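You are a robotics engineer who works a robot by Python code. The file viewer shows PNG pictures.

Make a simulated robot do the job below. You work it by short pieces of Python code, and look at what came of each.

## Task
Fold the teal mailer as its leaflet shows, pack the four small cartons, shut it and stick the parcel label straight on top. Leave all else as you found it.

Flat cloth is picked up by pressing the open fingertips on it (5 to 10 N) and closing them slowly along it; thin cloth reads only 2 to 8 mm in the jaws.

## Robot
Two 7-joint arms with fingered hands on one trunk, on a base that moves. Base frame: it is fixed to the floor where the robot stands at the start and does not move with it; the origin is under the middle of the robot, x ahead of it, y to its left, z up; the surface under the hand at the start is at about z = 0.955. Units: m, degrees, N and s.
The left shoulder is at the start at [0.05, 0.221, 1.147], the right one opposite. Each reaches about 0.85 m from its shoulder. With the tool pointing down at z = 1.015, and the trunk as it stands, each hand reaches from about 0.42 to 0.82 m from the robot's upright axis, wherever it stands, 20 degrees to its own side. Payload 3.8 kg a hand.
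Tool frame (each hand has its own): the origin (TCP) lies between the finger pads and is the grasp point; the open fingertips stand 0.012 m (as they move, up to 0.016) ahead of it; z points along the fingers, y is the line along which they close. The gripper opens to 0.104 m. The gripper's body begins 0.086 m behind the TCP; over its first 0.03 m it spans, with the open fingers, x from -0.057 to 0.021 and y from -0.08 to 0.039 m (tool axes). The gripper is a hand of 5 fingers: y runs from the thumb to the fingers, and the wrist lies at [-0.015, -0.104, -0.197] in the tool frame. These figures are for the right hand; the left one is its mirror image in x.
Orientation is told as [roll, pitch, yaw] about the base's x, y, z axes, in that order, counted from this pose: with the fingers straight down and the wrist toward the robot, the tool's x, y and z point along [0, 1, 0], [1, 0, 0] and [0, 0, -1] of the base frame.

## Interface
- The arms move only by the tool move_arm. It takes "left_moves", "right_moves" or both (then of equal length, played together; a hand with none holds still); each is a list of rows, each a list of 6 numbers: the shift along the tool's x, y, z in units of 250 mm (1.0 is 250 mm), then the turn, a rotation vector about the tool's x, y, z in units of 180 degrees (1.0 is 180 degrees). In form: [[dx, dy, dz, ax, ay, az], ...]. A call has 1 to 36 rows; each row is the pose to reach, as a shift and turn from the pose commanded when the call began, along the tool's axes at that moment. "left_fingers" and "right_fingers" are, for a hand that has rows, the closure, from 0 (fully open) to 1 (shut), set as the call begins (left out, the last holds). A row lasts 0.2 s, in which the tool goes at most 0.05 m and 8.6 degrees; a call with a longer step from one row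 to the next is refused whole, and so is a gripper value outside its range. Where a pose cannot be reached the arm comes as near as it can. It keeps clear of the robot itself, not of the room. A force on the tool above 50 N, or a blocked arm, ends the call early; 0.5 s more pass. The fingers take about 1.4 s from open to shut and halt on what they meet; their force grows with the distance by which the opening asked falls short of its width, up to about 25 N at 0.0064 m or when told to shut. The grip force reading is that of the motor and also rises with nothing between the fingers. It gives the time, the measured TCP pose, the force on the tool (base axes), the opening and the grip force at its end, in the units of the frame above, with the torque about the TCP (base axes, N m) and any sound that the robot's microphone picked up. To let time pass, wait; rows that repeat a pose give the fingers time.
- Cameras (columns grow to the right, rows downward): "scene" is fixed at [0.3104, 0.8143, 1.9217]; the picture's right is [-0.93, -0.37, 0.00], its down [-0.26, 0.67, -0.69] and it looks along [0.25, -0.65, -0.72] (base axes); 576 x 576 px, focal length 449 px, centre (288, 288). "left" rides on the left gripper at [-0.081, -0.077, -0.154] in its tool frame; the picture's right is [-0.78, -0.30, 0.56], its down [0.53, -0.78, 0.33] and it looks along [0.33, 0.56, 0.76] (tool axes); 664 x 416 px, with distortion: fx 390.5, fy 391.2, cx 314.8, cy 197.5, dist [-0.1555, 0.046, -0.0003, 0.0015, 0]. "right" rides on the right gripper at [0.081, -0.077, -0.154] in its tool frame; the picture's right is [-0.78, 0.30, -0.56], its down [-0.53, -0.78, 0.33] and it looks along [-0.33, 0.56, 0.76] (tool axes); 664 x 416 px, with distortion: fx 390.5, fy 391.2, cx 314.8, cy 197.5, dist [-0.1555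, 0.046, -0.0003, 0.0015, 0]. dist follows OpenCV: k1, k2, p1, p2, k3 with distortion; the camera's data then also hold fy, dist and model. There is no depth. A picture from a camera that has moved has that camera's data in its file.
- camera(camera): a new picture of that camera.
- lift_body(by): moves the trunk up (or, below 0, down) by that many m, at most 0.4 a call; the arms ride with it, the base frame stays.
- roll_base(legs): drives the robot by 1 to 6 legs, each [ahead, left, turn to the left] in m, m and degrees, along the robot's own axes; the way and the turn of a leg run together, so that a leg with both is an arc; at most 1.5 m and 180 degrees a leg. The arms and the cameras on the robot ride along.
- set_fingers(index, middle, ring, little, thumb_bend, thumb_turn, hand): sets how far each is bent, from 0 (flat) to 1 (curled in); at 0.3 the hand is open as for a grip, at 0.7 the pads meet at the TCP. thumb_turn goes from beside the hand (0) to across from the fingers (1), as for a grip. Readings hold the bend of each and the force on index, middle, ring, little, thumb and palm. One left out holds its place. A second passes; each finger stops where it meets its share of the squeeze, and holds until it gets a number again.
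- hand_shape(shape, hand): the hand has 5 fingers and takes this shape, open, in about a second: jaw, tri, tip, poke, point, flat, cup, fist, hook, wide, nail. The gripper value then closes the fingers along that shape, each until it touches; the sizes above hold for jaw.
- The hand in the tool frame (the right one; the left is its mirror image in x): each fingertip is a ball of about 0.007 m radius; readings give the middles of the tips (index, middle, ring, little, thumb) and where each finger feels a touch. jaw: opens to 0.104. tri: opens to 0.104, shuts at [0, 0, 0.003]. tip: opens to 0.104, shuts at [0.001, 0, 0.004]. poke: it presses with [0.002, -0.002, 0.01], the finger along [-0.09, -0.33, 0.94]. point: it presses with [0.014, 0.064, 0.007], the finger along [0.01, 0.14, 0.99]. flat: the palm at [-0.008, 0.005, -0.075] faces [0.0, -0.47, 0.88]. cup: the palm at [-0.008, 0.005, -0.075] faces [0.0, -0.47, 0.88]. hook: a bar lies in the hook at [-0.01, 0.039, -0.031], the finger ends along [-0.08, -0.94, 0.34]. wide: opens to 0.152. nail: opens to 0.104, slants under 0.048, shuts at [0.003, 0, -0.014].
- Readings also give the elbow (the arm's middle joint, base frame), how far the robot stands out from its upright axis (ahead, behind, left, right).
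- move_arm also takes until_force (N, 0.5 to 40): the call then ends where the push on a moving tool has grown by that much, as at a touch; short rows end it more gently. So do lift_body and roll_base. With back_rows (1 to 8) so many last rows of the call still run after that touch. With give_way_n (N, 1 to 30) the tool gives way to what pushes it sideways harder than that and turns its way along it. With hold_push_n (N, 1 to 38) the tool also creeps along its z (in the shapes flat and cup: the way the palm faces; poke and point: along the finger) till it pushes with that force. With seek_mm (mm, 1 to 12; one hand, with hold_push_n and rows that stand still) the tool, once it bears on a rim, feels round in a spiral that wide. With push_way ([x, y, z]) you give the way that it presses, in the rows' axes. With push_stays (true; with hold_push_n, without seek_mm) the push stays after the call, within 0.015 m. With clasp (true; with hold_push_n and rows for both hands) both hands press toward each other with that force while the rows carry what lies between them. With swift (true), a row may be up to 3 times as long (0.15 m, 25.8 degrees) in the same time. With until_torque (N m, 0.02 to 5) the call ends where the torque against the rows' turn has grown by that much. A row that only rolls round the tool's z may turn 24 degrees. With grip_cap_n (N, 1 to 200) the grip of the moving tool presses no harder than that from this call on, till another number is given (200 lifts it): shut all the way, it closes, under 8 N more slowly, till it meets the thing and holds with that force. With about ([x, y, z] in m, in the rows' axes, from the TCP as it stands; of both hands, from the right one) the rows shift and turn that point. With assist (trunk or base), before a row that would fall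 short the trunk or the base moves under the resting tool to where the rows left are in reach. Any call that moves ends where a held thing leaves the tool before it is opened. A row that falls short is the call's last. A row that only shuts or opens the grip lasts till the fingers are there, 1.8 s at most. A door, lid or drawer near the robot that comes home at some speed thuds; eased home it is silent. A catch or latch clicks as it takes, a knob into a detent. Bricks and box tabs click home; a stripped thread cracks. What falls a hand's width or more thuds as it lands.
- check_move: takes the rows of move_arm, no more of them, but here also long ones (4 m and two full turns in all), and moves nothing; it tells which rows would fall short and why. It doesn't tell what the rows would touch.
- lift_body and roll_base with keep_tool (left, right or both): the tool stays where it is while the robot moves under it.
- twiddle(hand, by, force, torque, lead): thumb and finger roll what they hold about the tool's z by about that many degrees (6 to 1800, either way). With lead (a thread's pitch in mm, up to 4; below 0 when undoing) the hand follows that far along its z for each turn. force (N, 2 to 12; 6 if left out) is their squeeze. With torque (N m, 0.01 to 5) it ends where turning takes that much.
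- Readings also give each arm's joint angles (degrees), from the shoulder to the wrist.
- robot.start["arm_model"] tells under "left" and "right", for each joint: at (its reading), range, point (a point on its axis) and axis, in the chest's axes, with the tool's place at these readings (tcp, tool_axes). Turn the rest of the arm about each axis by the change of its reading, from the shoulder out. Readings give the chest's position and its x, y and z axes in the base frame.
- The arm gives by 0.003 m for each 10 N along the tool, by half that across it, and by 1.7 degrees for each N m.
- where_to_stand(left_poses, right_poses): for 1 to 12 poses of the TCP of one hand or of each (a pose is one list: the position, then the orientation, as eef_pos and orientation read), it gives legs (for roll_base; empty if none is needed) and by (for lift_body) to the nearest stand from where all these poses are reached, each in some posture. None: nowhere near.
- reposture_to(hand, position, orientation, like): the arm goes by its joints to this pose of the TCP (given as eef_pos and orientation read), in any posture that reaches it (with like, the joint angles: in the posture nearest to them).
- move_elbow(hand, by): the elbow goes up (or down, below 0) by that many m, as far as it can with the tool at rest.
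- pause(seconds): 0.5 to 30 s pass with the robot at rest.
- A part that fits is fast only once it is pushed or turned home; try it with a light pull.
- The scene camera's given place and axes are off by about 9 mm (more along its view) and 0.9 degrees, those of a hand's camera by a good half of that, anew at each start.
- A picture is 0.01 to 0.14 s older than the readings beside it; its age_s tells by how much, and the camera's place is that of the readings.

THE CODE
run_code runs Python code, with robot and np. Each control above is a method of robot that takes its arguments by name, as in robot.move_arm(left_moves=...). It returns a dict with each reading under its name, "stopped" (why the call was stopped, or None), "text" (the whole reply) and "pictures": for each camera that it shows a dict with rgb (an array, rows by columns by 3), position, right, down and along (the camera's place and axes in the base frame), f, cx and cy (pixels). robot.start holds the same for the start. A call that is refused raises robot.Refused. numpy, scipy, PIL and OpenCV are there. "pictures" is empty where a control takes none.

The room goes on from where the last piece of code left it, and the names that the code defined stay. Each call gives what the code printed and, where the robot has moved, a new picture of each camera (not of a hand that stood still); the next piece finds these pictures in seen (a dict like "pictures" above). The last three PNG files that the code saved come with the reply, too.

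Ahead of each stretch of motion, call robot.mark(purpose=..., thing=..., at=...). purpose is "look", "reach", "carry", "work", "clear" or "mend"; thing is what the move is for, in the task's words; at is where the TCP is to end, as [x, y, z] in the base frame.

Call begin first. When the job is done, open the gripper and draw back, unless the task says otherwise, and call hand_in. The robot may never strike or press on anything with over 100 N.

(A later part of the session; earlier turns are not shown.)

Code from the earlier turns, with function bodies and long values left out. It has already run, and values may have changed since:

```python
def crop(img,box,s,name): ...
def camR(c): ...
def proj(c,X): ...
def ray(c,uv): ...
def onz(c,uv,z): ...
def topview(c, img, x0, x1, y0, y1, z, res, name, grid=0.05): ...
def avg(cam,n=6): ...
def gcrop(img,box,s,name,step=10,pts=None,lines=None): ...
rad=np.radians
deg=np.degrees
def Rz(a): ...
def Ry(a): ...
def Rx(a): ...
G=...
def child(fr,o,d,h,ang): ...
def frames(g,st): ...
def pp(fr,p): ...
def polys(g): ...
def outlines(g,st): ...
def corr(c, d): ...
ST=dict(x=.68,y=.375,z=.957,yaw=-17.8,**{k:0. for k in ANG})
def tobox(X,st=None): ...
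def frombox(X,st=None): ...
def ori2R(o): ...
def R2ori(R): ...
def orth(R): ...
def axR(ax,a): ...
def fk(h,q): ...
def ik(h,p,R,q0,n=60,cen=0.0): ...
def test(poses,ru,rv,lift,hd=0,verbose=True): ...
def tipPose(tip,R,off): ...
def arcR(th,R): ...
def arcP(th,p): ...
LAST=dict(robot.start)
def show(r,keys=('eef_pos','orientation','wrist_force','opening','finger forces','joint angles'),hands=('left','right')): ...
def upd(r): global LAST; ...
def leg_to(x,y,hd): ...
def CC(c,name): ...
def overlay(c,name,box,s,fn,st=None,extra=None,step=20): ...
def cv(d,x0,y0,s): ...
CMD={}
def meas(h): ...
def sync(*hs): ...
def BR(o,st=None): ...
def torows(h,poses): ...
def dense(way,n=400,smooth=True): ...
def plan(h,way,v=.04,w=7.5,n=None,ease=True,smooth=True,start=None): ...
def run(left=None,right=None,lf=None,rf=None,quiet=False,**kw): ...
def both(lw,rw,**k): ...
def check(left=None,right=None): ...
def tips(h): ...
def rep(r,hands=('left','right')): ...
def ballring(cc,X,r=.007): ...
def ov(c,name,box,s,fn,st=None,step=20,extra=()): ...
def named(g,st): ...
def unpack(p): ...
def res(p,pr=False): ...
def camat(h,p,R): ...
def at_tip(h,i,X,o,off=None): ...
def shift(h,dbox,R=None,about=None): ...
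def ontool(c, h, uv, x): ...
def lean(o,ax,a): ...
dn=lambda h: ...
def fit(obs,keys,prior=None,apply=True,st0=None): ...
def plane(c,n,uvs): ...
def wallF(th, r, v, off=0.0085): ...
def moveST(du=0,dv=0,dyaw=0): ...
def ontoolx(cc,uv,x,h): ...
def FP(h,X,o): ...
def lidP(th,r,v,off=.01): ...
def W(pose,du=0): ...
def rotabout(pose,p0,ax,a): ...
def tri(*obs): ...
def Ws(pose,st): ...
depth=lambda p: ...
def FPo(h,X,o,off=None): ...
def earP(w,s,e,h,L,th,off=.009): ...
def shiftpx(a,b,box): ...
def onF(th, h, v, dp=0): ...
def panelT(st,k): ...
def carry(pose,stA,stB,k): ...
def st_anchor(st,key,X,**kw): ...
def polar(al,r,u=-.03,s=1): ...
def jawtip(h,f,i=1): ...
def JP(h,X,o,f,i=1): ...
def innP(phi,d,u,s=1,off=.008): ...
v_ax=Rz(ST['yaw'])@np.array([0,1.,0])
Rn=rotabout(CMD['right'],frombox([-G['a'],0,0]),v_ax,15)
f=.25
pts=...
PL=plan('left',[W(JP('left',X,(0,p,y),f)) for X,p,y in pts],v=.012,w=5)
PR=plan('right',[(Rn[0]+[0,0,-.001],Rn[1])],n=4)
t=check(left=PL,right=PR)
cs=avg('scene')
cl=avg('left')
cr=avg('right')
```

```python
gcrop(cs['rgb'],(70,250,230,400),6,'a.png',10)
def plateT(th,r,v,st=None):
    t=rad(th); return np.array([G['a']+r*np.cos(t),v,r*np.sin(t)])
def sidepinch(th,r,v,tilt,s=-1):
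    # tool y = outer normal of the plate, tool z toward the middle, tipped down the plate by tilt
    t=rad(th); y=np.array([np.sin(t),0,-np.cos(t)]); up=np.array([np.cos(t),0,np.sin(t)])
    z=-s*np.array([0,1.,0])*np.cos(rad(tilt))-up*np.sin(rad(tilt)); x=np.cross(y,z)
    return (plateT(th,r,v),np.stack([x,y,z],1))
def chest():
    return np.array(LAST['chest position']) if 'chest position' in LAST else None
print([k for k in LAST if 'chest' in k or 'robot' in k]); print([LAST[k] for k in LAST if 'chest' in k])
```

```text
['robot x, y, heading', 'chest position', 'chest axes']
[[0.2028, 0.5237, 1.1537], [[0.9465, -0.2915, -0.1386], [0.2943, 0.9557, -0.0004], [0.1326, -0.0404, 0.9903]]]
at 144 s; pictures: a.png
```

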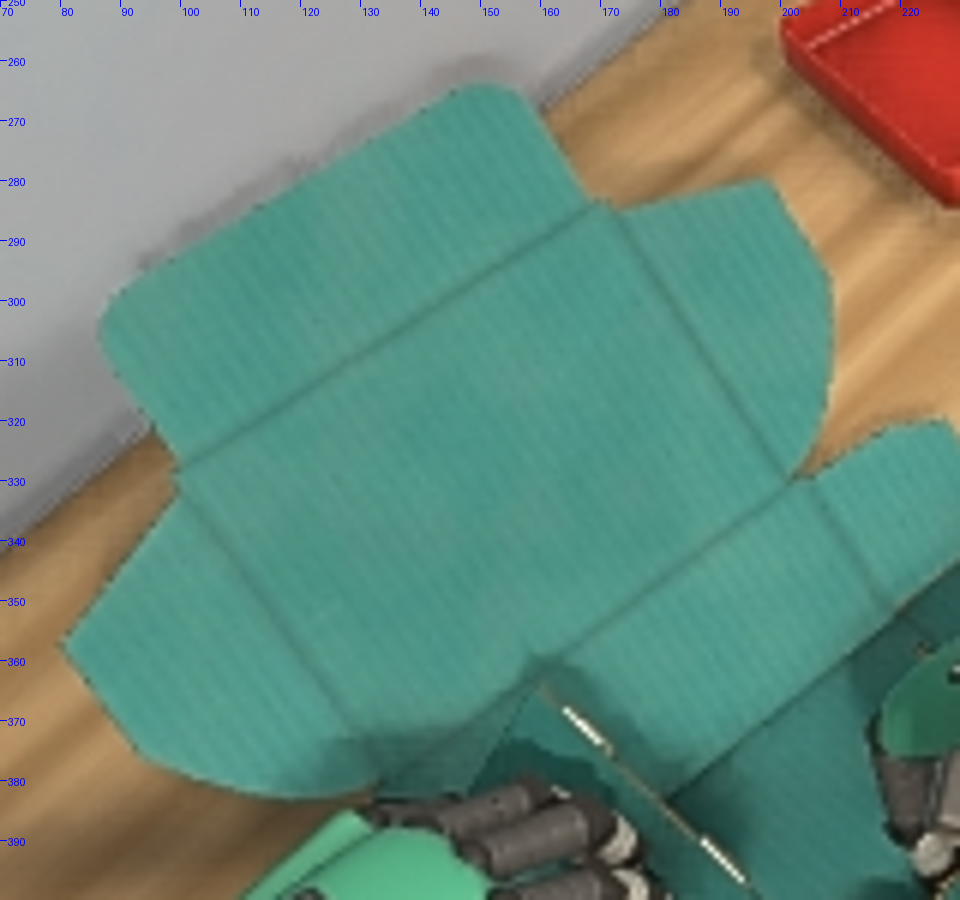

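```python
o=cv({'d1L':(60,645),'d1R':(769,179),'lid0R':(790,479),'innBL':(540,680)},70,250,6)
o.update(cv({'innFL':(711,505),'baseFL':(625,887),'outFL':(586,762)},110,340,8))
ol=cv({'innFL':(531,165),'outFL':(768,476),'baseFL':(935,681),'baseBL':(423,930)},150,60,2.8)
fit([('scene',cs,o),('left',cl,ol)],['x','y','yaw','B','oL','sL','iL'])
def chain(h,poses,q0=None,verbose=True,lab=None):
    pc=np.array(LAST['chest position']); Rc=np.array(LAST['chest axes']).T
    q=np.array(LAST[h+'_joint angles'] if q0 is None else q0,float); worst=0; out=[]
    for i,(p,R) in enumerate(poses):
        q,ep,er,pts=ik(h,Rc.T@(p-pc),Rc.T@R,q,n=40,cen=.3); worst=max(worst,ep+er*.002)
        out.append(q)
        if verbose and (ep>.002 or er>1 or i%verbose==0 or i==len(poses)-1): print('  ',i,'err %.3f %.1f'%(ep,er),q.round(0),'elbow',tobox(Rc@pts[3]+pc).round(2),'wrist',tobox(Rc@pts[5]+pc).round(2))
    return worst,out
for tilt in (20,45,70):
    way=[W((np.array([-.07,-.06,.11]),ori2R((15,5,10)))),W(sidepinch(46,.17,-.21,tilt)),W(sidepinch(46,.16,-.125,tilt))]
    P=plan('right',way); P2=plan('right',[W(sidepinch(t,.16,-.125,tilt)) for t in (60,75,90)],start=P[-1])
    print(tilt,len(P),len(P2),R2ori(sidepinch(46,.16,-.125,tilt)[1]).round(0)); chain('right',P+P2,verbose=4)
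```

```text
fit rms 0.55 {'x': '0.6792+-0.0006', 'y': '0.3744+-0.0007', 'yaw': '-21.7+-0.3', 'B': '47.4+-1.7', 'oL': '90.5+-0.9', 'sL': '25.1+-21.2', 'iL': '22.4+-22.5'}
20 15 7 [70. 44.  0.]
   0 err 0.000 0.0 [ 110.   45.  -90.  123. -102.   76. -101.] elbow [-0.21 -0.42  0.24] wrist [-0.13 -0.1   0.26]
   4 err 0.000 0.0 [ 105.   61.  -79.  116.  -88.   71. -109.] elbow [-0.26 -0.48  0.22] wrist [-0.08 -0.22  0.3 ]
   8 err 0.000 0.0 [  94.   54.  -70.   76.  -70.   73. -125.] elbow [-0.23 -0.46  0.19] wrist [ 0.07 -0.35  0.27]
   12 err 0.000 0.0 [  94.   32.  -65.   34.  -62.   79. -128.] elbow [-0.17 -0.37  0.19] wrist [ 0.16 -0.37  0.23]
   16 err 0.000 0.0 [  86.   44.  -62.   67.  -68.   62. -117.] elbow [-0.2  -0.42  0.16] wrist [ 0.1  -0.32  0.24]
   20 err 0.000 0.0 [  70.   64.  -51.  104.  -78.   36. -121.] elbow [-0.28 -0.49  0.14] wrist [-0.02 -0.32  0.22]
   21 err 0.000 0.0 [  66.   66.  -49.  107.  -79.   32. -122.] elbow [-0.29 -0.5   0.13] wrist [-0.03 -0.32  0.21]
45 14 7 [45. 44.  0.]
   0 err 0.000 0.0 [ 110.   45.  -90.  123. -102.   76. -101.] elbow [-0.21 -0.42  0.24] wrist [-0.14 -0.1   0.26]
   4 err 0.000 0.0 [ 107.   57.  -81.  109.  -85.   75. -115.] elbow [-0.24 -0.47  0.23] wrist [-0.05 -0.21  0.31]
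   8 err 0.000 0.0 [ 104.   41.  -79.   57.  -72.   86. -137.] elbow [-0.19 -0.4   0.22] wrist [ 0.12 -0.32  0.31]
   10 err 0.031 1.8 [ 104.   25.  -76.   22.  -70.   94. -144.] elbow [-0.16 -0.33  0.23] wrist [ 0.16 -0.35  0.29]
   11 err 0.035 2.0 [ 103.   23.  -74.   22.  -71.   93. -141.] elbow [-0.16 -0.32  0.23] wrist [ 0.17 -0.33  0.28]
   12 err 0.027 1.5 [ 103.   19.  -74.   22.  -71.   92. -139.] elbow [-0.15 -0.3   0.22] wrist [ 0.17 -0.29  0.28]
   13 err 0.023 1.2 [ 103.   18.  -73.   22.  -72.   91. -137.] elbow [-0.15 -0.29  0.22] wrist [ 0.17 -0.27  0.28]
   14 err 0.006 0.6 [ 104.   15.  -74.   17.  -72.   90. -141.] elbow [-0.15 -0.28  0.23] wrist [ 0.17 -0.27  0.29]
   16 err 0.000 0.0 [ 100.   39.  -73.   64.  -75.   74. -127.] elbow [-0.19 -0.4   0.21] wrist [ 0.11 -0.28  0.31]
   20 err 0.000 0.0 [  94.   63.  -70.  106.  -92.   52. -115.] elbow [-0.26 -0.49  0.19] wrist [-0.03 -0.28  0.29]
70 14 7 [20. 44.  0.]
   0 err 0.000 0.0 [ 110.   45.  -90.  123. -102.   76. -101.] elbow [-0.2  -0.42  0.24] wrist [-0.14 -0.1   0.26]
   4 err 0.000 0.0 [ 111.   53.  -84.  106.  -86.   80. -119.] elbow [-0.23 -0.45  0.24] wrist [-0.05 -0.19  0.32]
   8 err 0.000 0.0 [ 110.   31.  -87.   48.  -76.   93. -148.] elbow [-0.17 -0.36  0.25] wrist [ 0.13 -0.27  0.33]
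   9 err 0.014 0.9 [ 111.   11.  -88.    8.  -77.  100. -166.] elbow [-0.15 -0.26  0.26] wrist [ 0.17 -0.28  0.33]
   10 err 0.052 4.6 [ 110.   12.  -87.    8.  -77.  101. -162.] elbow [-0.15 -0.26  0.25] wrist [ 0.17 -0.29  0.32]
   11 err 0.058 5.2 [ 110.    9.  -87.    8.  -76.  101. -159.] elbow [-0.15 -0.25  0.25] wrist [ 0.17 -0.26  0.32]
   12 err 0.054 4.7 [ 109.    6.  -87.    8.  -75.  100. -156.] elbow [-0.15 -0.23  0.25] wrist [ 0.17 -0.23  0.32]
   13 err 0.051 4.5 [ 109.    5.  -87.    8.  -75.  100. -155.] elbow [-0.15 -0.23  0.25] wrist [ 0.17 -0.21  0.31]
   14 err 0.038 3.1 [ 110.    5.  -87.    8.  -75.   98. -156.] elbow [-0.16 -0.23  0.25] wrist [ 0.17 -0.21  0.32]
   15 err 0.009 0.6 [ 112.    2.  -86.    3.  -78.   96. -160.] elbow [-0.16 -0.21  0.26] wrist [ 0.16 -0.21  0.34]
   16 err 0.013 4.0 [ 113.    1.  -84.    2.  -81.   95. -162.] elbow [-0.16 -0.21  0.27] wrist [ 0.16 -0.2   0.36]
   17 err 0.032 10.0 [ 115.    0.  -82.    2.  -84.   95. -164.] elbow [-0.17 -0.2   0.28] wrist [ 0.15 -0.2   0.37]
   18 err 0.052 16.1 [ 116.   -0.  -81.    2.  -85.   95. -165.] elbow [-0.17 -0.2   0.29] wrist [ 0.15 -0.19  0.38]
   19 err 0.072 22.4 [ 117.   -1.  -81.    2.  -86.   95. -167.] elbow [-0.17 -0.2   0.29] wrist [ 0.14 -0.19  0.39]
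   20 err 0.082 25.6 [ 117.   -1.  -80.    2.  -86.   95. -168.] elbow [-0.17 -0.2   0.29] wrist [ 0.14 -0.19  0.4 ]
at 144 s; pictures: none, as the robot has not moved
```

```python
pts=[(innP(64,.036,-.008),-22,-90),(innP(76,.028,-.005),-19,-90),(innP(85,.023,-.003),-17,-90)]
PL=plan('left',[W(JP('left',X,(0,p,y),f)) for X,p,y in pts],v=.006,w=3); print(len(PL),[np.round(p[0],3) for p in pts])
robot.mark(purpose='work',thing='teal mailer: left inner wall',at=[float(v) for v in PL[-1][0]])
r=run(left=PL); rep(r,['right'])
cs=avg('scene'); cl=avg('left'); cr=avg('right')
ST.update(sL=45,iL=40)
gcrop(cs['rgb'],(110,340,230,460),8,'a.png',10); ov(cl,'left',(150,60,520,416),2.8,'b.png'); ov(cr,'right',(0,0,330,240),3,'c.png')
```

```text
6 [array([-0.008,  0.078,  0.104]), array([-0.005,  0.081,  0.096]), array([-0.003,  0.084,  0.091])]
t 145.7 stopped: None ['left_touch: [-, [0.0092, 0.0491, 0.0116], -, -, -]', 'right_touch: [[0.0067, 0.0015, 0.0033], [-0.0103, -0.001, 0.0038], [-0.0267, -0.004, 0.0012], -, [0.0003, -0.0033, 0.0022]]', "left joints allow a turn about the tool's z of: [110.0, -240.0]"]
  left box [-0.0141  0.1284  0.0834] ori [  0.1 -17.8 -90. ] err [-0.1 -0.8  1.3] F [-0.8 -0.5  6.6] ff [0.0, 6.4, 0.0, 0.0, 0.0, 0.1] open 0.0787 q [64.7, 37.9, -30.7, 87.1, 106.8, -92.9, -52.6]
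     idx [-0.0195  0.0832  0.0931] mid [-0.0033  0.0798  0.0952] thumb [-0.0143  0.1723  0.0658]
t 145.7 stopped: None ['left_touch: [-, [0.0092, 0.0491, 0.0116], -, -, -]', 'right_touch: [[0.0067, 0.0015, 0.0033], [-0.0103, -0.001, 0.0038], [-0.0267, -0.004, 0.0012], -, [0.0003, -0.0033, 0.0022]]', "left joints allow a turn about the tool's z of: [110.0, -240.0]"]
  right box [-0.0728 -0.0319  0.0396] ori [ 9.6  9.7 10.6] err [-1.   2.1  4.4] F [-0.3  1.4  6.1] ff [11.0, 6.9, 1.7, 0.0, 18.1, 0.0] open 0.0003 q [108.3, 43.1, -90.8, 122.0, -104.7, 76.1, -100.1]
     idx [-0.0687 -0.024   0.0372] mid [-0.0675 -0.0409  0.034 ] thumb [-0.0809 -0.0319  0.0389]
at 146 s; pictures: scene, left, a.png, b.png, c.png
```

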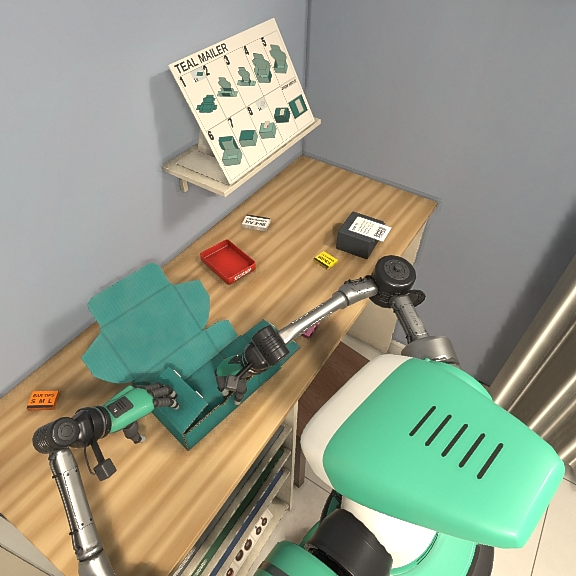

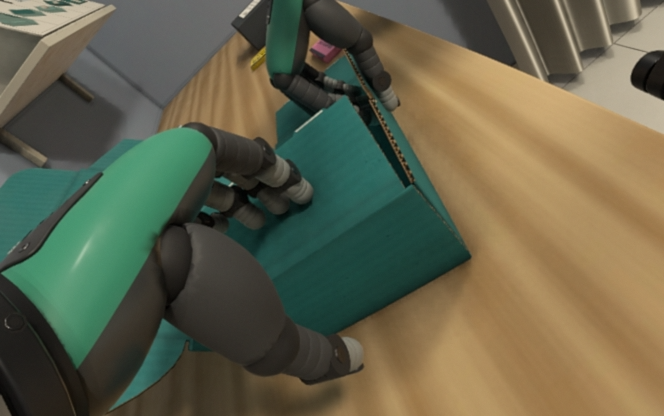

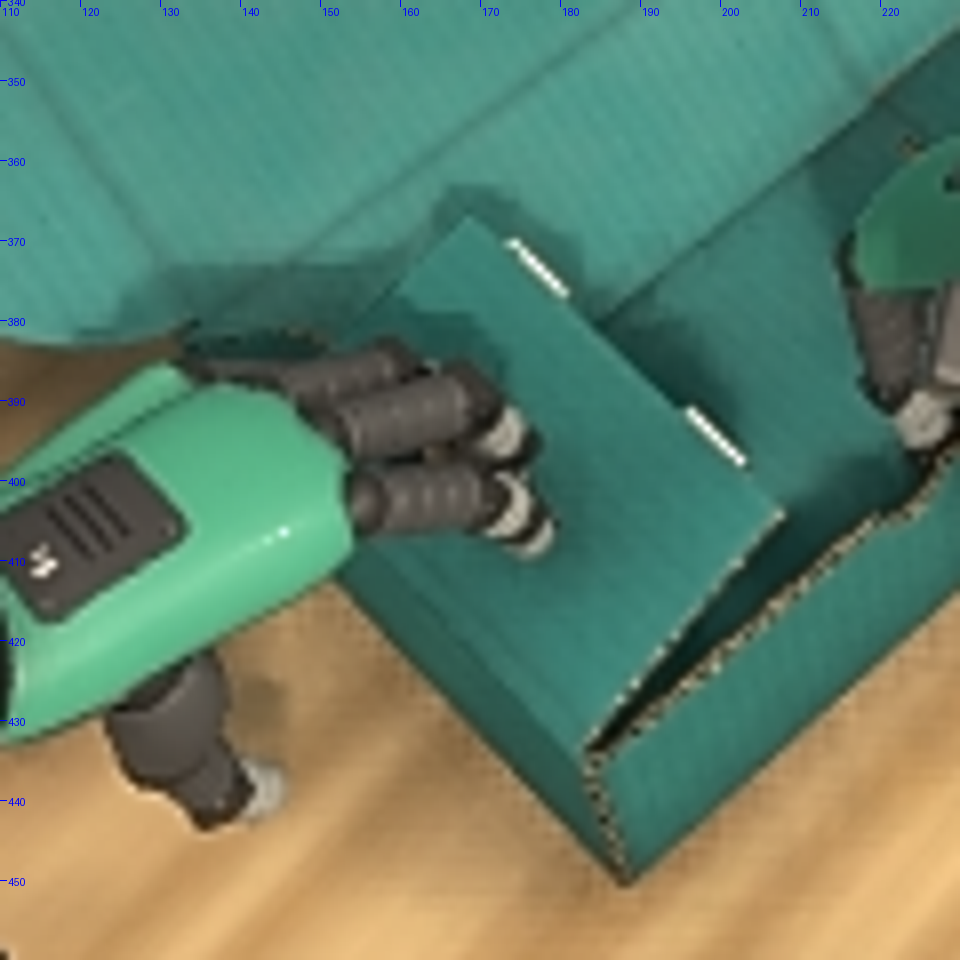

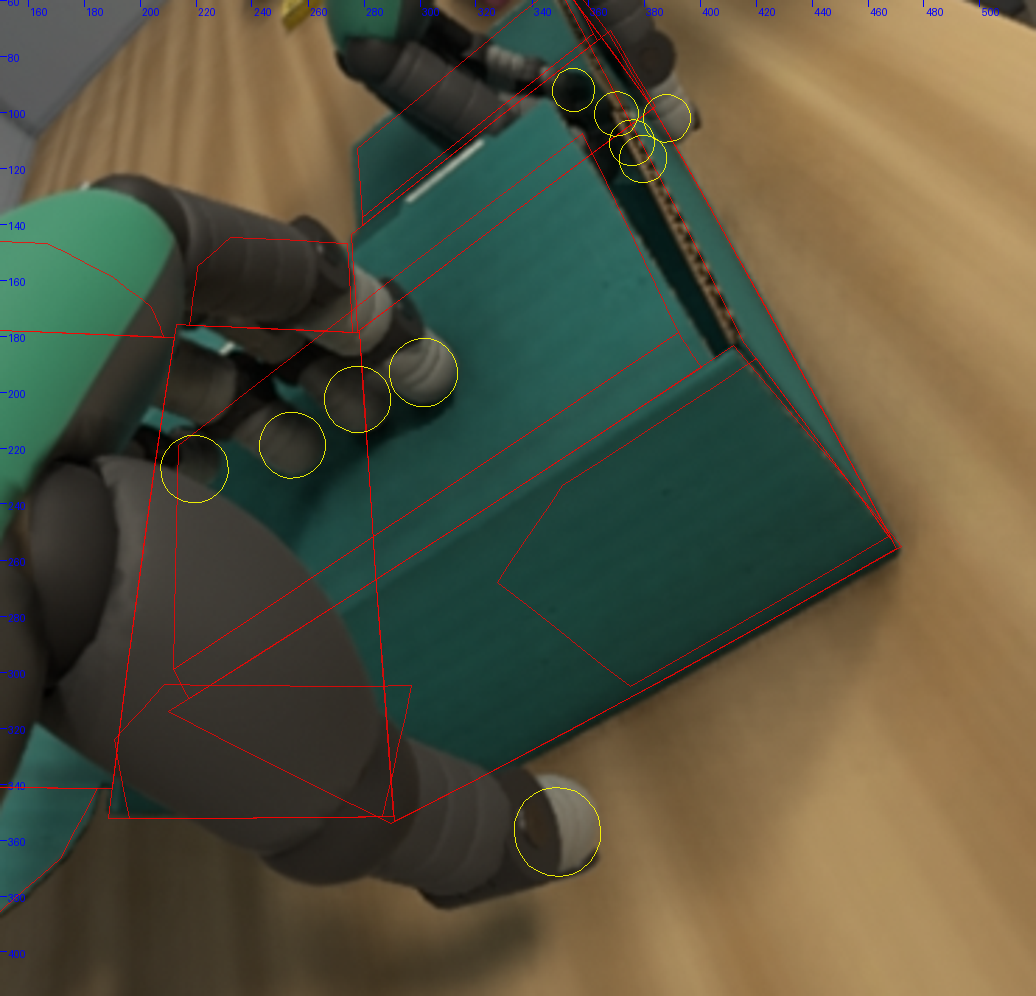

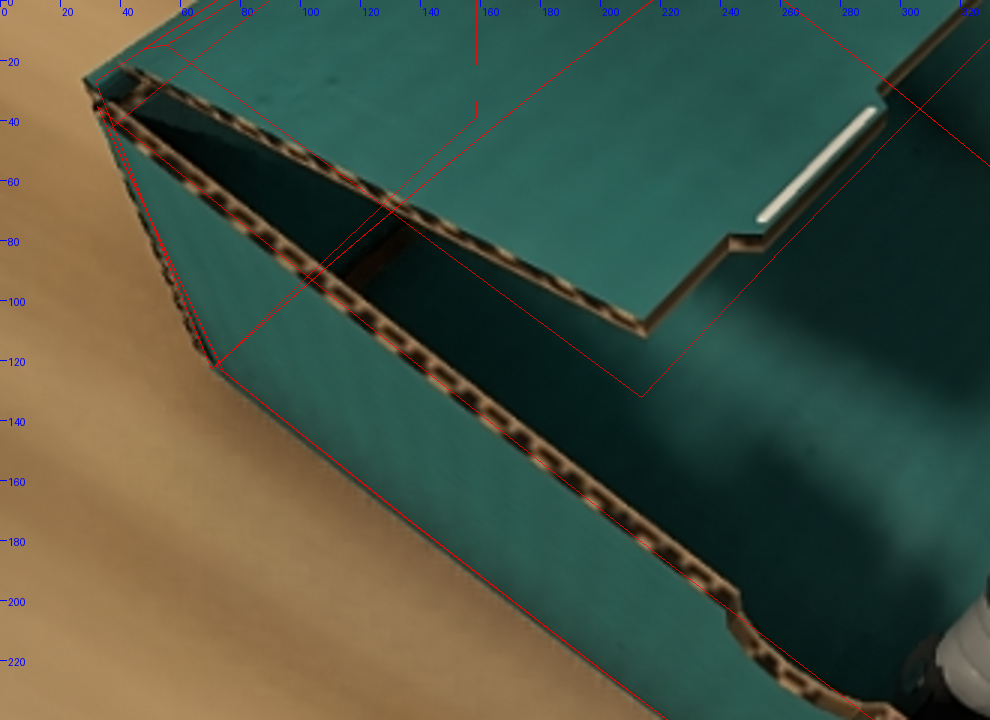

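```python
orr=cv({'innFL':(643,328),'outFL':(85,78),'baseFL':(214,370),'topFL':(98,103)},0,0,3)
ol=cv({'innFL':(549,98),'outFL':(737,346),'baseFL':(899,549)},150,60,2.8)
o=cv({'innBL':(468,216),'innFL':(785,514)},110,340,8)
fit([('scene',cs,o),('left',cl,ol),('right',cr,orr)],['oL','sL','iL','F'])
sync('right')
TILT=12; RP=.152
way=[shift('right',[0,-.004,.02]),W((np.array([-.068,-.05,.10]),ori2R((18,10,10)))),W((np.array([.05,-.18,.15]),ori2R((52,25,3)))),W(sidepinch(54,RP+.006,-.215,TILT)),W(sidepinch(54,RP,-.128,TILT))]
# keep the TCP on the plate (47.5 deg) while the hand is turned to 54
for i in (3,4): way[i]=(frombox(plateT(47.5,RP,tobox(way[i][0])[1])),way[i][1])
PR=plan('right',way,v=.04,w=7.5); print(len(PR))
chain('right',PR,verbose=4)
t=check(right=PR)
```

```text
fit rms 0.41 {'oL': '89.7+-0.4', 'sL': '71.0+-108.1', 'iL': '2.0+-119.2', 'F': '88.2+-0.6'}
15
   0 err 0.000 0.0 [ 111.   44.  -90.  121. -101.   77. -102.] elbow [-0.2  -0.42  0.24] wrist [-0.13 -0.1   0.26]
   4 err 0.000 0.0 [ 103.   62.  -76.  112.  -81.   70. -113.] elbow [-0.26 -0.49  0.21] wrist [-0.07 -0.24  0.31]
   8 err 0.000 0.0 [  89.   61.  -64.   84.  -65.   68. -124.] elbow [-0.26 -0.48  0.18] wrist [ 0.04 -0.37  0.27]
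   12 err 0.000 0.0 [  81.   44.  -55.   57.  -64.   64. -123.] elbow [-0.21 -0.42  0.14] wrist [ 0.11 -0.38  0.19]
   14 err 0.000 0.0 [  79.   42.  -55.   65.  -69.   59. -116.] elbow [-0.2  -0.41  0.13] wrist [ 0.11 -0.32  0.19]
check: every row is in reach
right fingertips at the last pose, as now bent (base frame): [[0.805, 0.189, 1.064], [0.793, 0.19, 1.051], [0.78, 0.188, 1.041], [0.769, 0.176, 1.029], [0.791, 0.193, 1.068]]
at 146 s; pictures: scene
```

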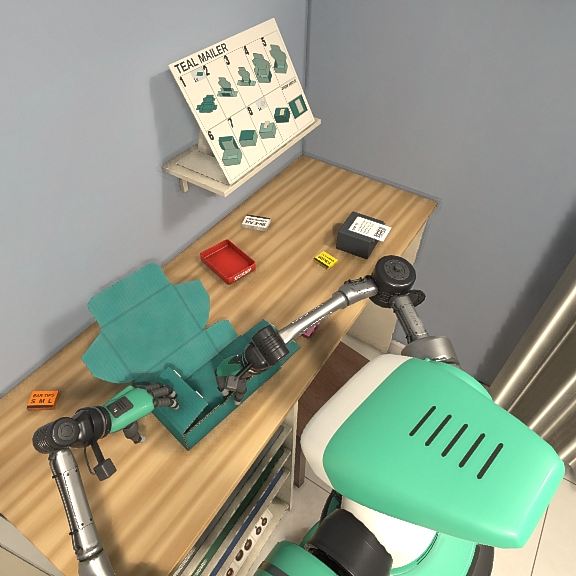

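```python
CMD['right']=(Rn[0]+[0,0,-.0025],Rn[1])
way[0]=shift('right',[0,-.004,.022])
PR=plan('right',way,v=.04,w=7.5)
PR=[shift('right',[0,0,.003])]+PR
robot.mark(purpose='reach',thing='teal mailer: lid, to stand the back wall up',at=[float(v) for v in PR[-1][0]])
r=run(right=PR,rf=.45); rep(r,['left'])
```

```text
t 149.4 stopped: None ['left_touch: [-, [0.0084, 0.0464, 0.0114], -, -, -]', "right joints allow a turn about the tool's z of: [40.0, -40.0]"]
  right box [ 0.1767 -0.1275  0.1106] ori [77.7 35.7 -0.2] err [-0.2  0.5 -1.4] F [-0.6 -0.6  0.2] ff [0.0, 0.0, 0.0, 0.0, 0.0, 0.0] open 0.0565 q [89.7, 46.0, -75.2, 65.9, -53.6, 51.9, -119.6]
     idx [ 0.2076 -0.1222  0.0946] mid [ 0.1987 -0.1273  0.0795] thumb [ 0.1462 -0.1245  0.1315]
t 149.4 stopped: None ['left_touch: [-, [0.0084, 0.0464, 0.0114], -, -, -]', "right joints allow a turn about the tool's z of: [40.0, -40.0]"]
  left box [-0.0151  0.1311  0.0824] ori [  0.1 -17.5 -89.9] err [-1.1  1.8  0.3] F [-0.5  1.2  6.5] ff [0.0, 5.6, 0.0, 0.1, 0.0, 0.1] open 0.0776 q [64.6, 38.0, -30.7, 87.2, 106.7, -92.9, -52.6]
     idx [-0.0203  0.0858  0.0919] mid [-0.0037  0.0855  0.0925] thumb [-0.0154  0.175   0.065 ]
at 149 s; pictures: scene, right
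```

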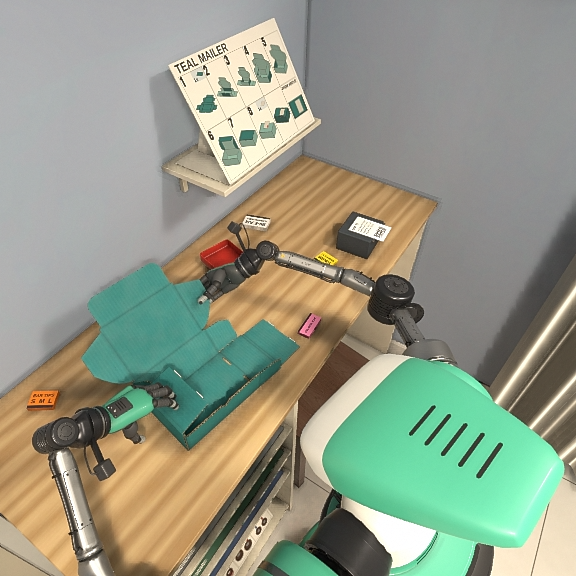

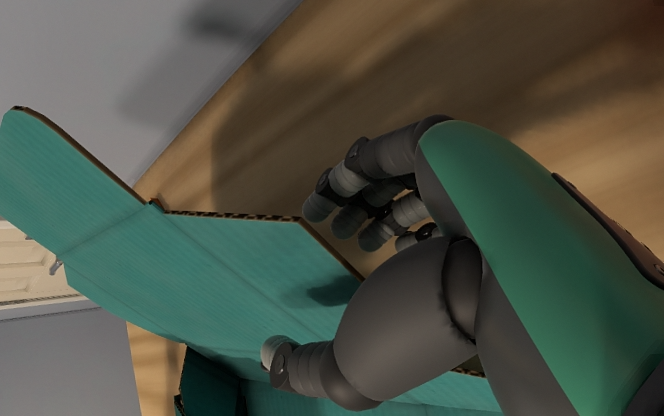

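```python
def SP(th,r,v,dth): return (frombox(plateT(th,r,v)),Rz(ST['yaw'])@sidepinch(th+dth,r,v,TILT)[1])
way=[SP(58,RP,-.128,7),SP(70,RP-.0003,-.128,8),SP(80,RP-.0008,-.128,8),SP(88.5,RP-.0015,-.128,8)]
PR=plan('right',way,v=.014,w=5); print(len(PR))
t=check(right=PR)
if 'every row' in t:
    robot.mark(purpose='work',thing='teal mailer: back wall',at=[float(v) for v in PR[-1][0]])
    r=run(right=[CMD['right']]+PR,rf=1,grip_cap_n=14); rep(r,['left'])
```

```text
10
check: every row is in reach
right fingertips at the last pose, as now bent (base frame): [[0.737, 0.22, 1.119], [0.738, 0.215, 1.102], [0.737, 0.209, 1.088], [0.735, 0.194, 1.076], [0.671, 0.245, 1.105]]
t 154.1 stopped: None ['left_touch: [-, [0.009, 0.0461, 0.0122], -, -, -]', 'right_touch: [[0.0087, -0.0006, 0.0043], [-0.0102, -0.004, 0.0018], [-0.0275, -0.0044, -0.0004], -, [0.0007, -0.0049, 0.0029]]', "right joints allow a turn about the tool's z of: [170.0, -10.0]"]
  right box [ 0.077  -0.1291  0.1554] ori [77.8 -6.4 -0.4] err [-1.1 -1.1  5. ] F [ 0.4 -0.5  0.1] ff [10.7, 1.0, 3.0, 0.0, 14.3, 0.0] open 0.0 q [71.5, 69.7, -62.4, 107.2, -49.9, 15.9, -150.5]
     idx [ 0.0793 -0.1235  0.1625] mid [ 0.0816 -0.1291  0.1448] thumb [ 0.0672 -0.1247  0.1553]
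t 154.1 stopped: None ['left_touch: [-, [0.009, 0.0461, 0.0122], -, -, -]', 'right_touch: [[0.0087, -0.0006, 0.0043], [-0.0102, -0.004, 0.0018], [-0.0275, -0.0044, -0.0004], -, [0.0007, -0.0049, 0.0029]]', "right joints allow a turn about the tool's z of: [170.0, -10.0]"]
  left box [-0.0145  0.1296  0.08  ] ori [ -0.1 -17.1 -89.8] err [-0.5  0.4 -2.1] F [1.  1.  3.4] ff [0.0, 3.2, 0.0, 0.1, 0.0, 0.0] open 0.0771 q [65.0, 38.0, -30.8, 87.3, 106.6, -93.1, -52.2]
     idx [-0.0197  0.0842  0.0892] mid [-0.0031  0.084   0.0898] thumb [-0.0149  0.1737  0.0629]
at 154 s; pictures: scene, right
```

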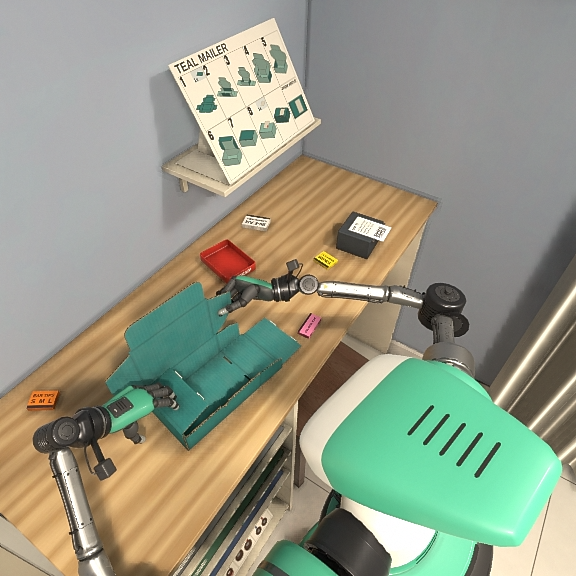

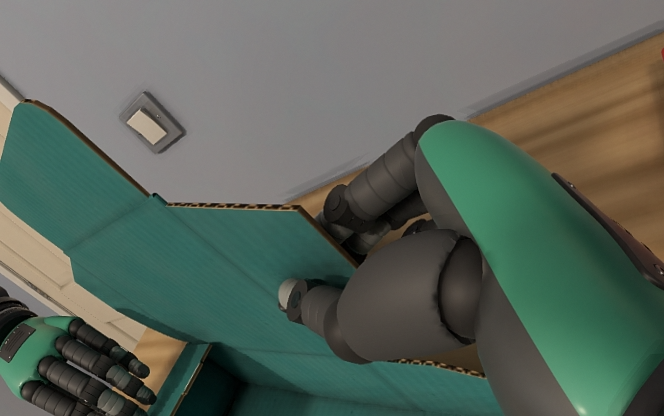

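```python
cs=avg('scene'); cl=avg('left'); cr=avg('right')
ST.update(B=86,F=80,sL=75,iL=8)
ov(cs,'scene',(100,270,310,460),4.8,'a.png'); ov(cl,'left',(0,0,520,416),2,'b.png'); gcrop(cr['rgb'],(80,290,330,416),4,'c.png',10)
```

```text
at 154 s; pictures: a.png, b.png, c.png
```

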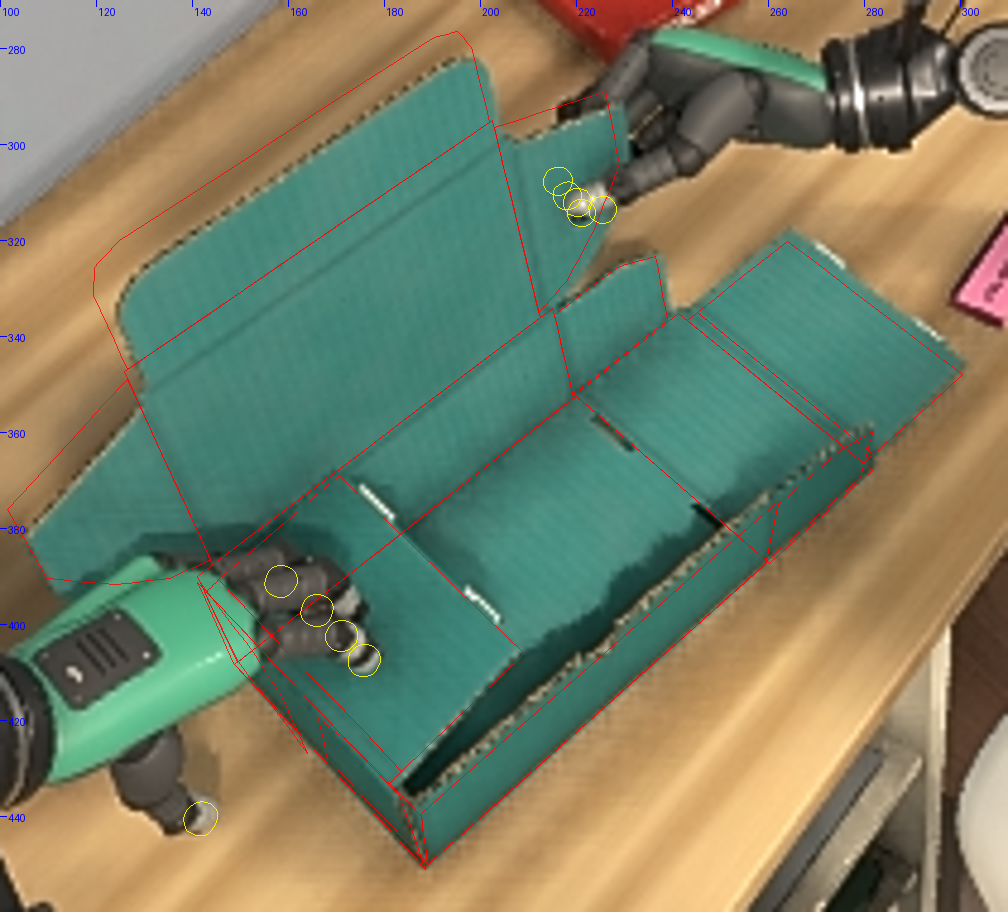

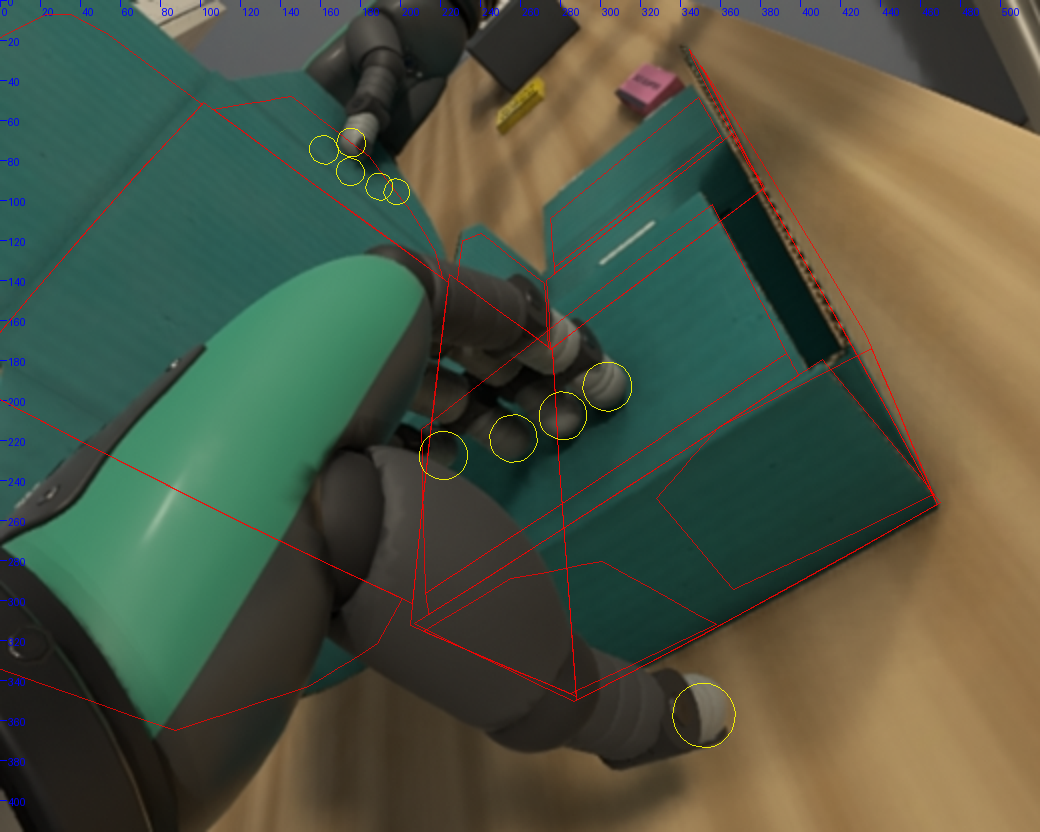

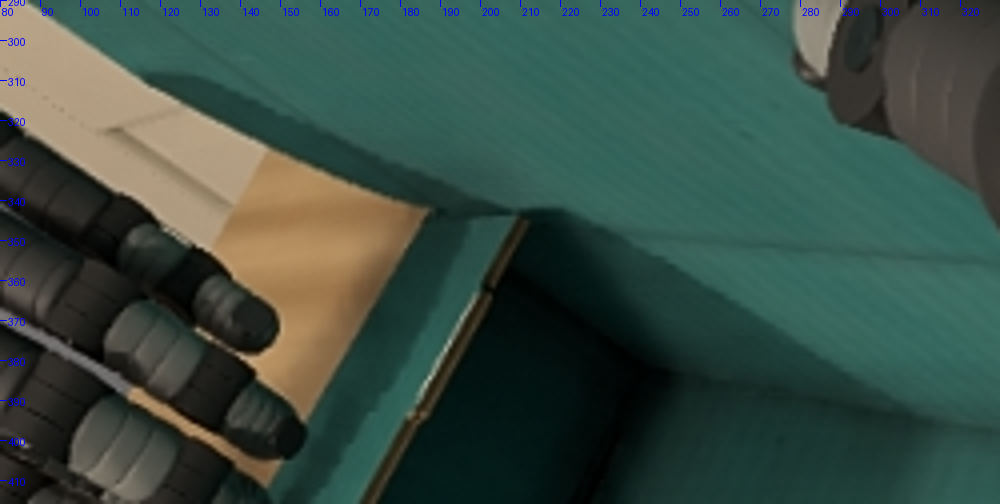

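```python
def MT(M,T,u,s=1):
    # jaw pose from the middle fingertip M and the thumb tip T, both (|v|,z); returns pose and closure
    M=np.array(M,float);T=np.array(T,float); D=np.linalg.norm(M-T); f=(.119-D)/.104
    p=-deg(np.arctan2(M[1]-T[1],T[0]-M[0])); R=ori2R((0,p,-90*s)); c=(M+T)/2
    return (np.array([u,s*c[0],c[1]])-R@np.array([0,0,.004]),R),f
sync('left')
P1,f1=MT((.056,.0775),(.1425,.043),-.014); P2,f2=MT((.062,.049),(.119,.04),-.014); print(P1[0],f1,P2[0],f2)
PL=plan('left',[W(JP('left',[-.003,.068,.086],(0,-19,-90),.25)),W(P1)],v=.012,w=4); print(len(PL))
PR=plan('right',[shift('right',[0,0,-.0055])],n=3)
robot.mark(purpose='work',thing='teal mailer: left inner wall',at=[float(v) for v in W(P2)[0]])
r=run(left=PL,right=PR)
if not r['stopped'] and np.linalg.norm(LAST['left_wrist_force'])<8:
    r=run(left=plan('left',[W(P2)],n=4),lf=float(f2)); rep(r,['right'])
cs=avg('scene'); cl=avg('left'); cr=avg('right')
def bright(img,g=.55): return (255*(img/255.)**g).astype(np.uint8)
gcrop(bright(cs['rgb'],.7),(110,340,230,460),8,'a.png',10); gcrop(bright(cl['rgb'],.7),(150,60,520,416),2.8,'b.png',20); gcrop(bright(cr['rgb']),(80,290,330,416),4,'c.png',10)
```

```text
[-0.014       0.10073186  0.06396539] 0.24878597710808065 [-0.014       0.09112385  0.04845105] 0.589363921297942
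4
t 155.4 stopped: None ['left_touch: [[-0.0056, 0.043, 0.0091], [0.0113, 0.048, 0.0116], -, -, -]', 'right_touch: [[0.0087, -0.0014, 0.0043], [-0.0095, -0.0026, 0.0013], [-0.028, -0.0047, 0.0004], -, [0.0012, -0.0046, 0.0027]]', "left joints allow a turn about the tool's z of: [110.0, -220.0]", "right joints allow a turn about the tool's z of: [0.0, -10.0]"]
  left box [-0.0131  0.1005  0.0659] ori [  0.1 -21.7 -90.1] err [ 0.9 -0.2  2. ] F [0.  0.8 1. ] ff [0.5, 1.5, 0.1, 0.0, 0.1, 0.0] open 0.0774 q [61.2, 35.5, -30.4, 88.2, 106.7, -88.7, -53.4]
     idx [-0.019   0.0581  0.079 ] mid [-0.0019  0.0555  0.0797] thumb [-0.0133  0.1431  0.0453]
  right box [ 0.0755 -0.1279  0.1492] ori [78.1 -6.4 -0.2] err [-2.7  0.1  4.3] F [ 0.9 -1.6  2.5] ff [10.9, 1.1, 3.6, 0.0, 14.8, 0.0] open 0.0 q [69.8, 69.4, -61.4, 107.1, -49.1, 15.7, -152.1]
     idx [ 0.0778 -0.1224  0.1563] mid [ 0.0801 -0.1279  0.1386] thumb [ 0.0653 -0.1246  0.148 ]
t 156.6 stopped: None ['left_touch: [[-0.0063, 0.03, 0.0083], [0.01, 0.033, 0.0105], -, -, [0.0004, -0.0245, 0.0037]]', 'right_touch: [[0.009, -0.0012, 0.0039], [-0.0091, -0.0025, 0.002], [-0.0268, -0.005, -0.0003], -, [0.0005, -0.0056, 0.0036]]', "left joints allow a turn about the tool's z of: [120.0, -230.0]"]
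  left box [-0.0136  0.0918  0.0495] ori [  0.   -8.7 -90.3] err [0.4 0.7 1.1] F [-0.6  0.1  2.5] ff [2.0, 0.4, 0.3, 0.0, 2.8, 0.0] open 0.0521 q [66.7, 34.1, -37.5, 89.8, 98.1, -91.8, -48.3]
     idx [-0.0197  0.0572  0.0507] mid [-0.0028  0.0562  0.0508] thumb [-0.014   0.1218  0.0417]
t 156.6 stopped: None ['left_touch: [[-0.0063, 0.03, 0.0083], [0.01, 0.033, 0.0105], -, -, [0.0004, -0.0245, 0.0037]]', 'right_touch: [[0.009, -0.0012, 0.0039], [-0.0091, -0.0025, 0.002], [-0.0268, -0.005, -0.0003], -, [0.0005, -0.0056, 0.0036]]', "left joints allow a turn about the tool's z of: [120.0, -230.0]"]
  right box [ 0.0761 -0.128   0.1487] ori [78.1 -6.3 -0.1] err [-2.   0.   3.8] F [ 0.5 -1.4  3.3] ff [10.9, 1.2, 3.5, 0.0, 15.0, 0.0] open 0.0 q [69.9, 69.3, -61.4, 107.2, -49.1, 15.7, -152.1]
     idx [ 0.0785 -0.1225  0.1558] mid [ 0.0807 -0.128   0.1381] thumb [ 0.0659 -0.1246  0.1475]
at 157 s; pictures: scene, right, left, a.png, b.png, c.png
```

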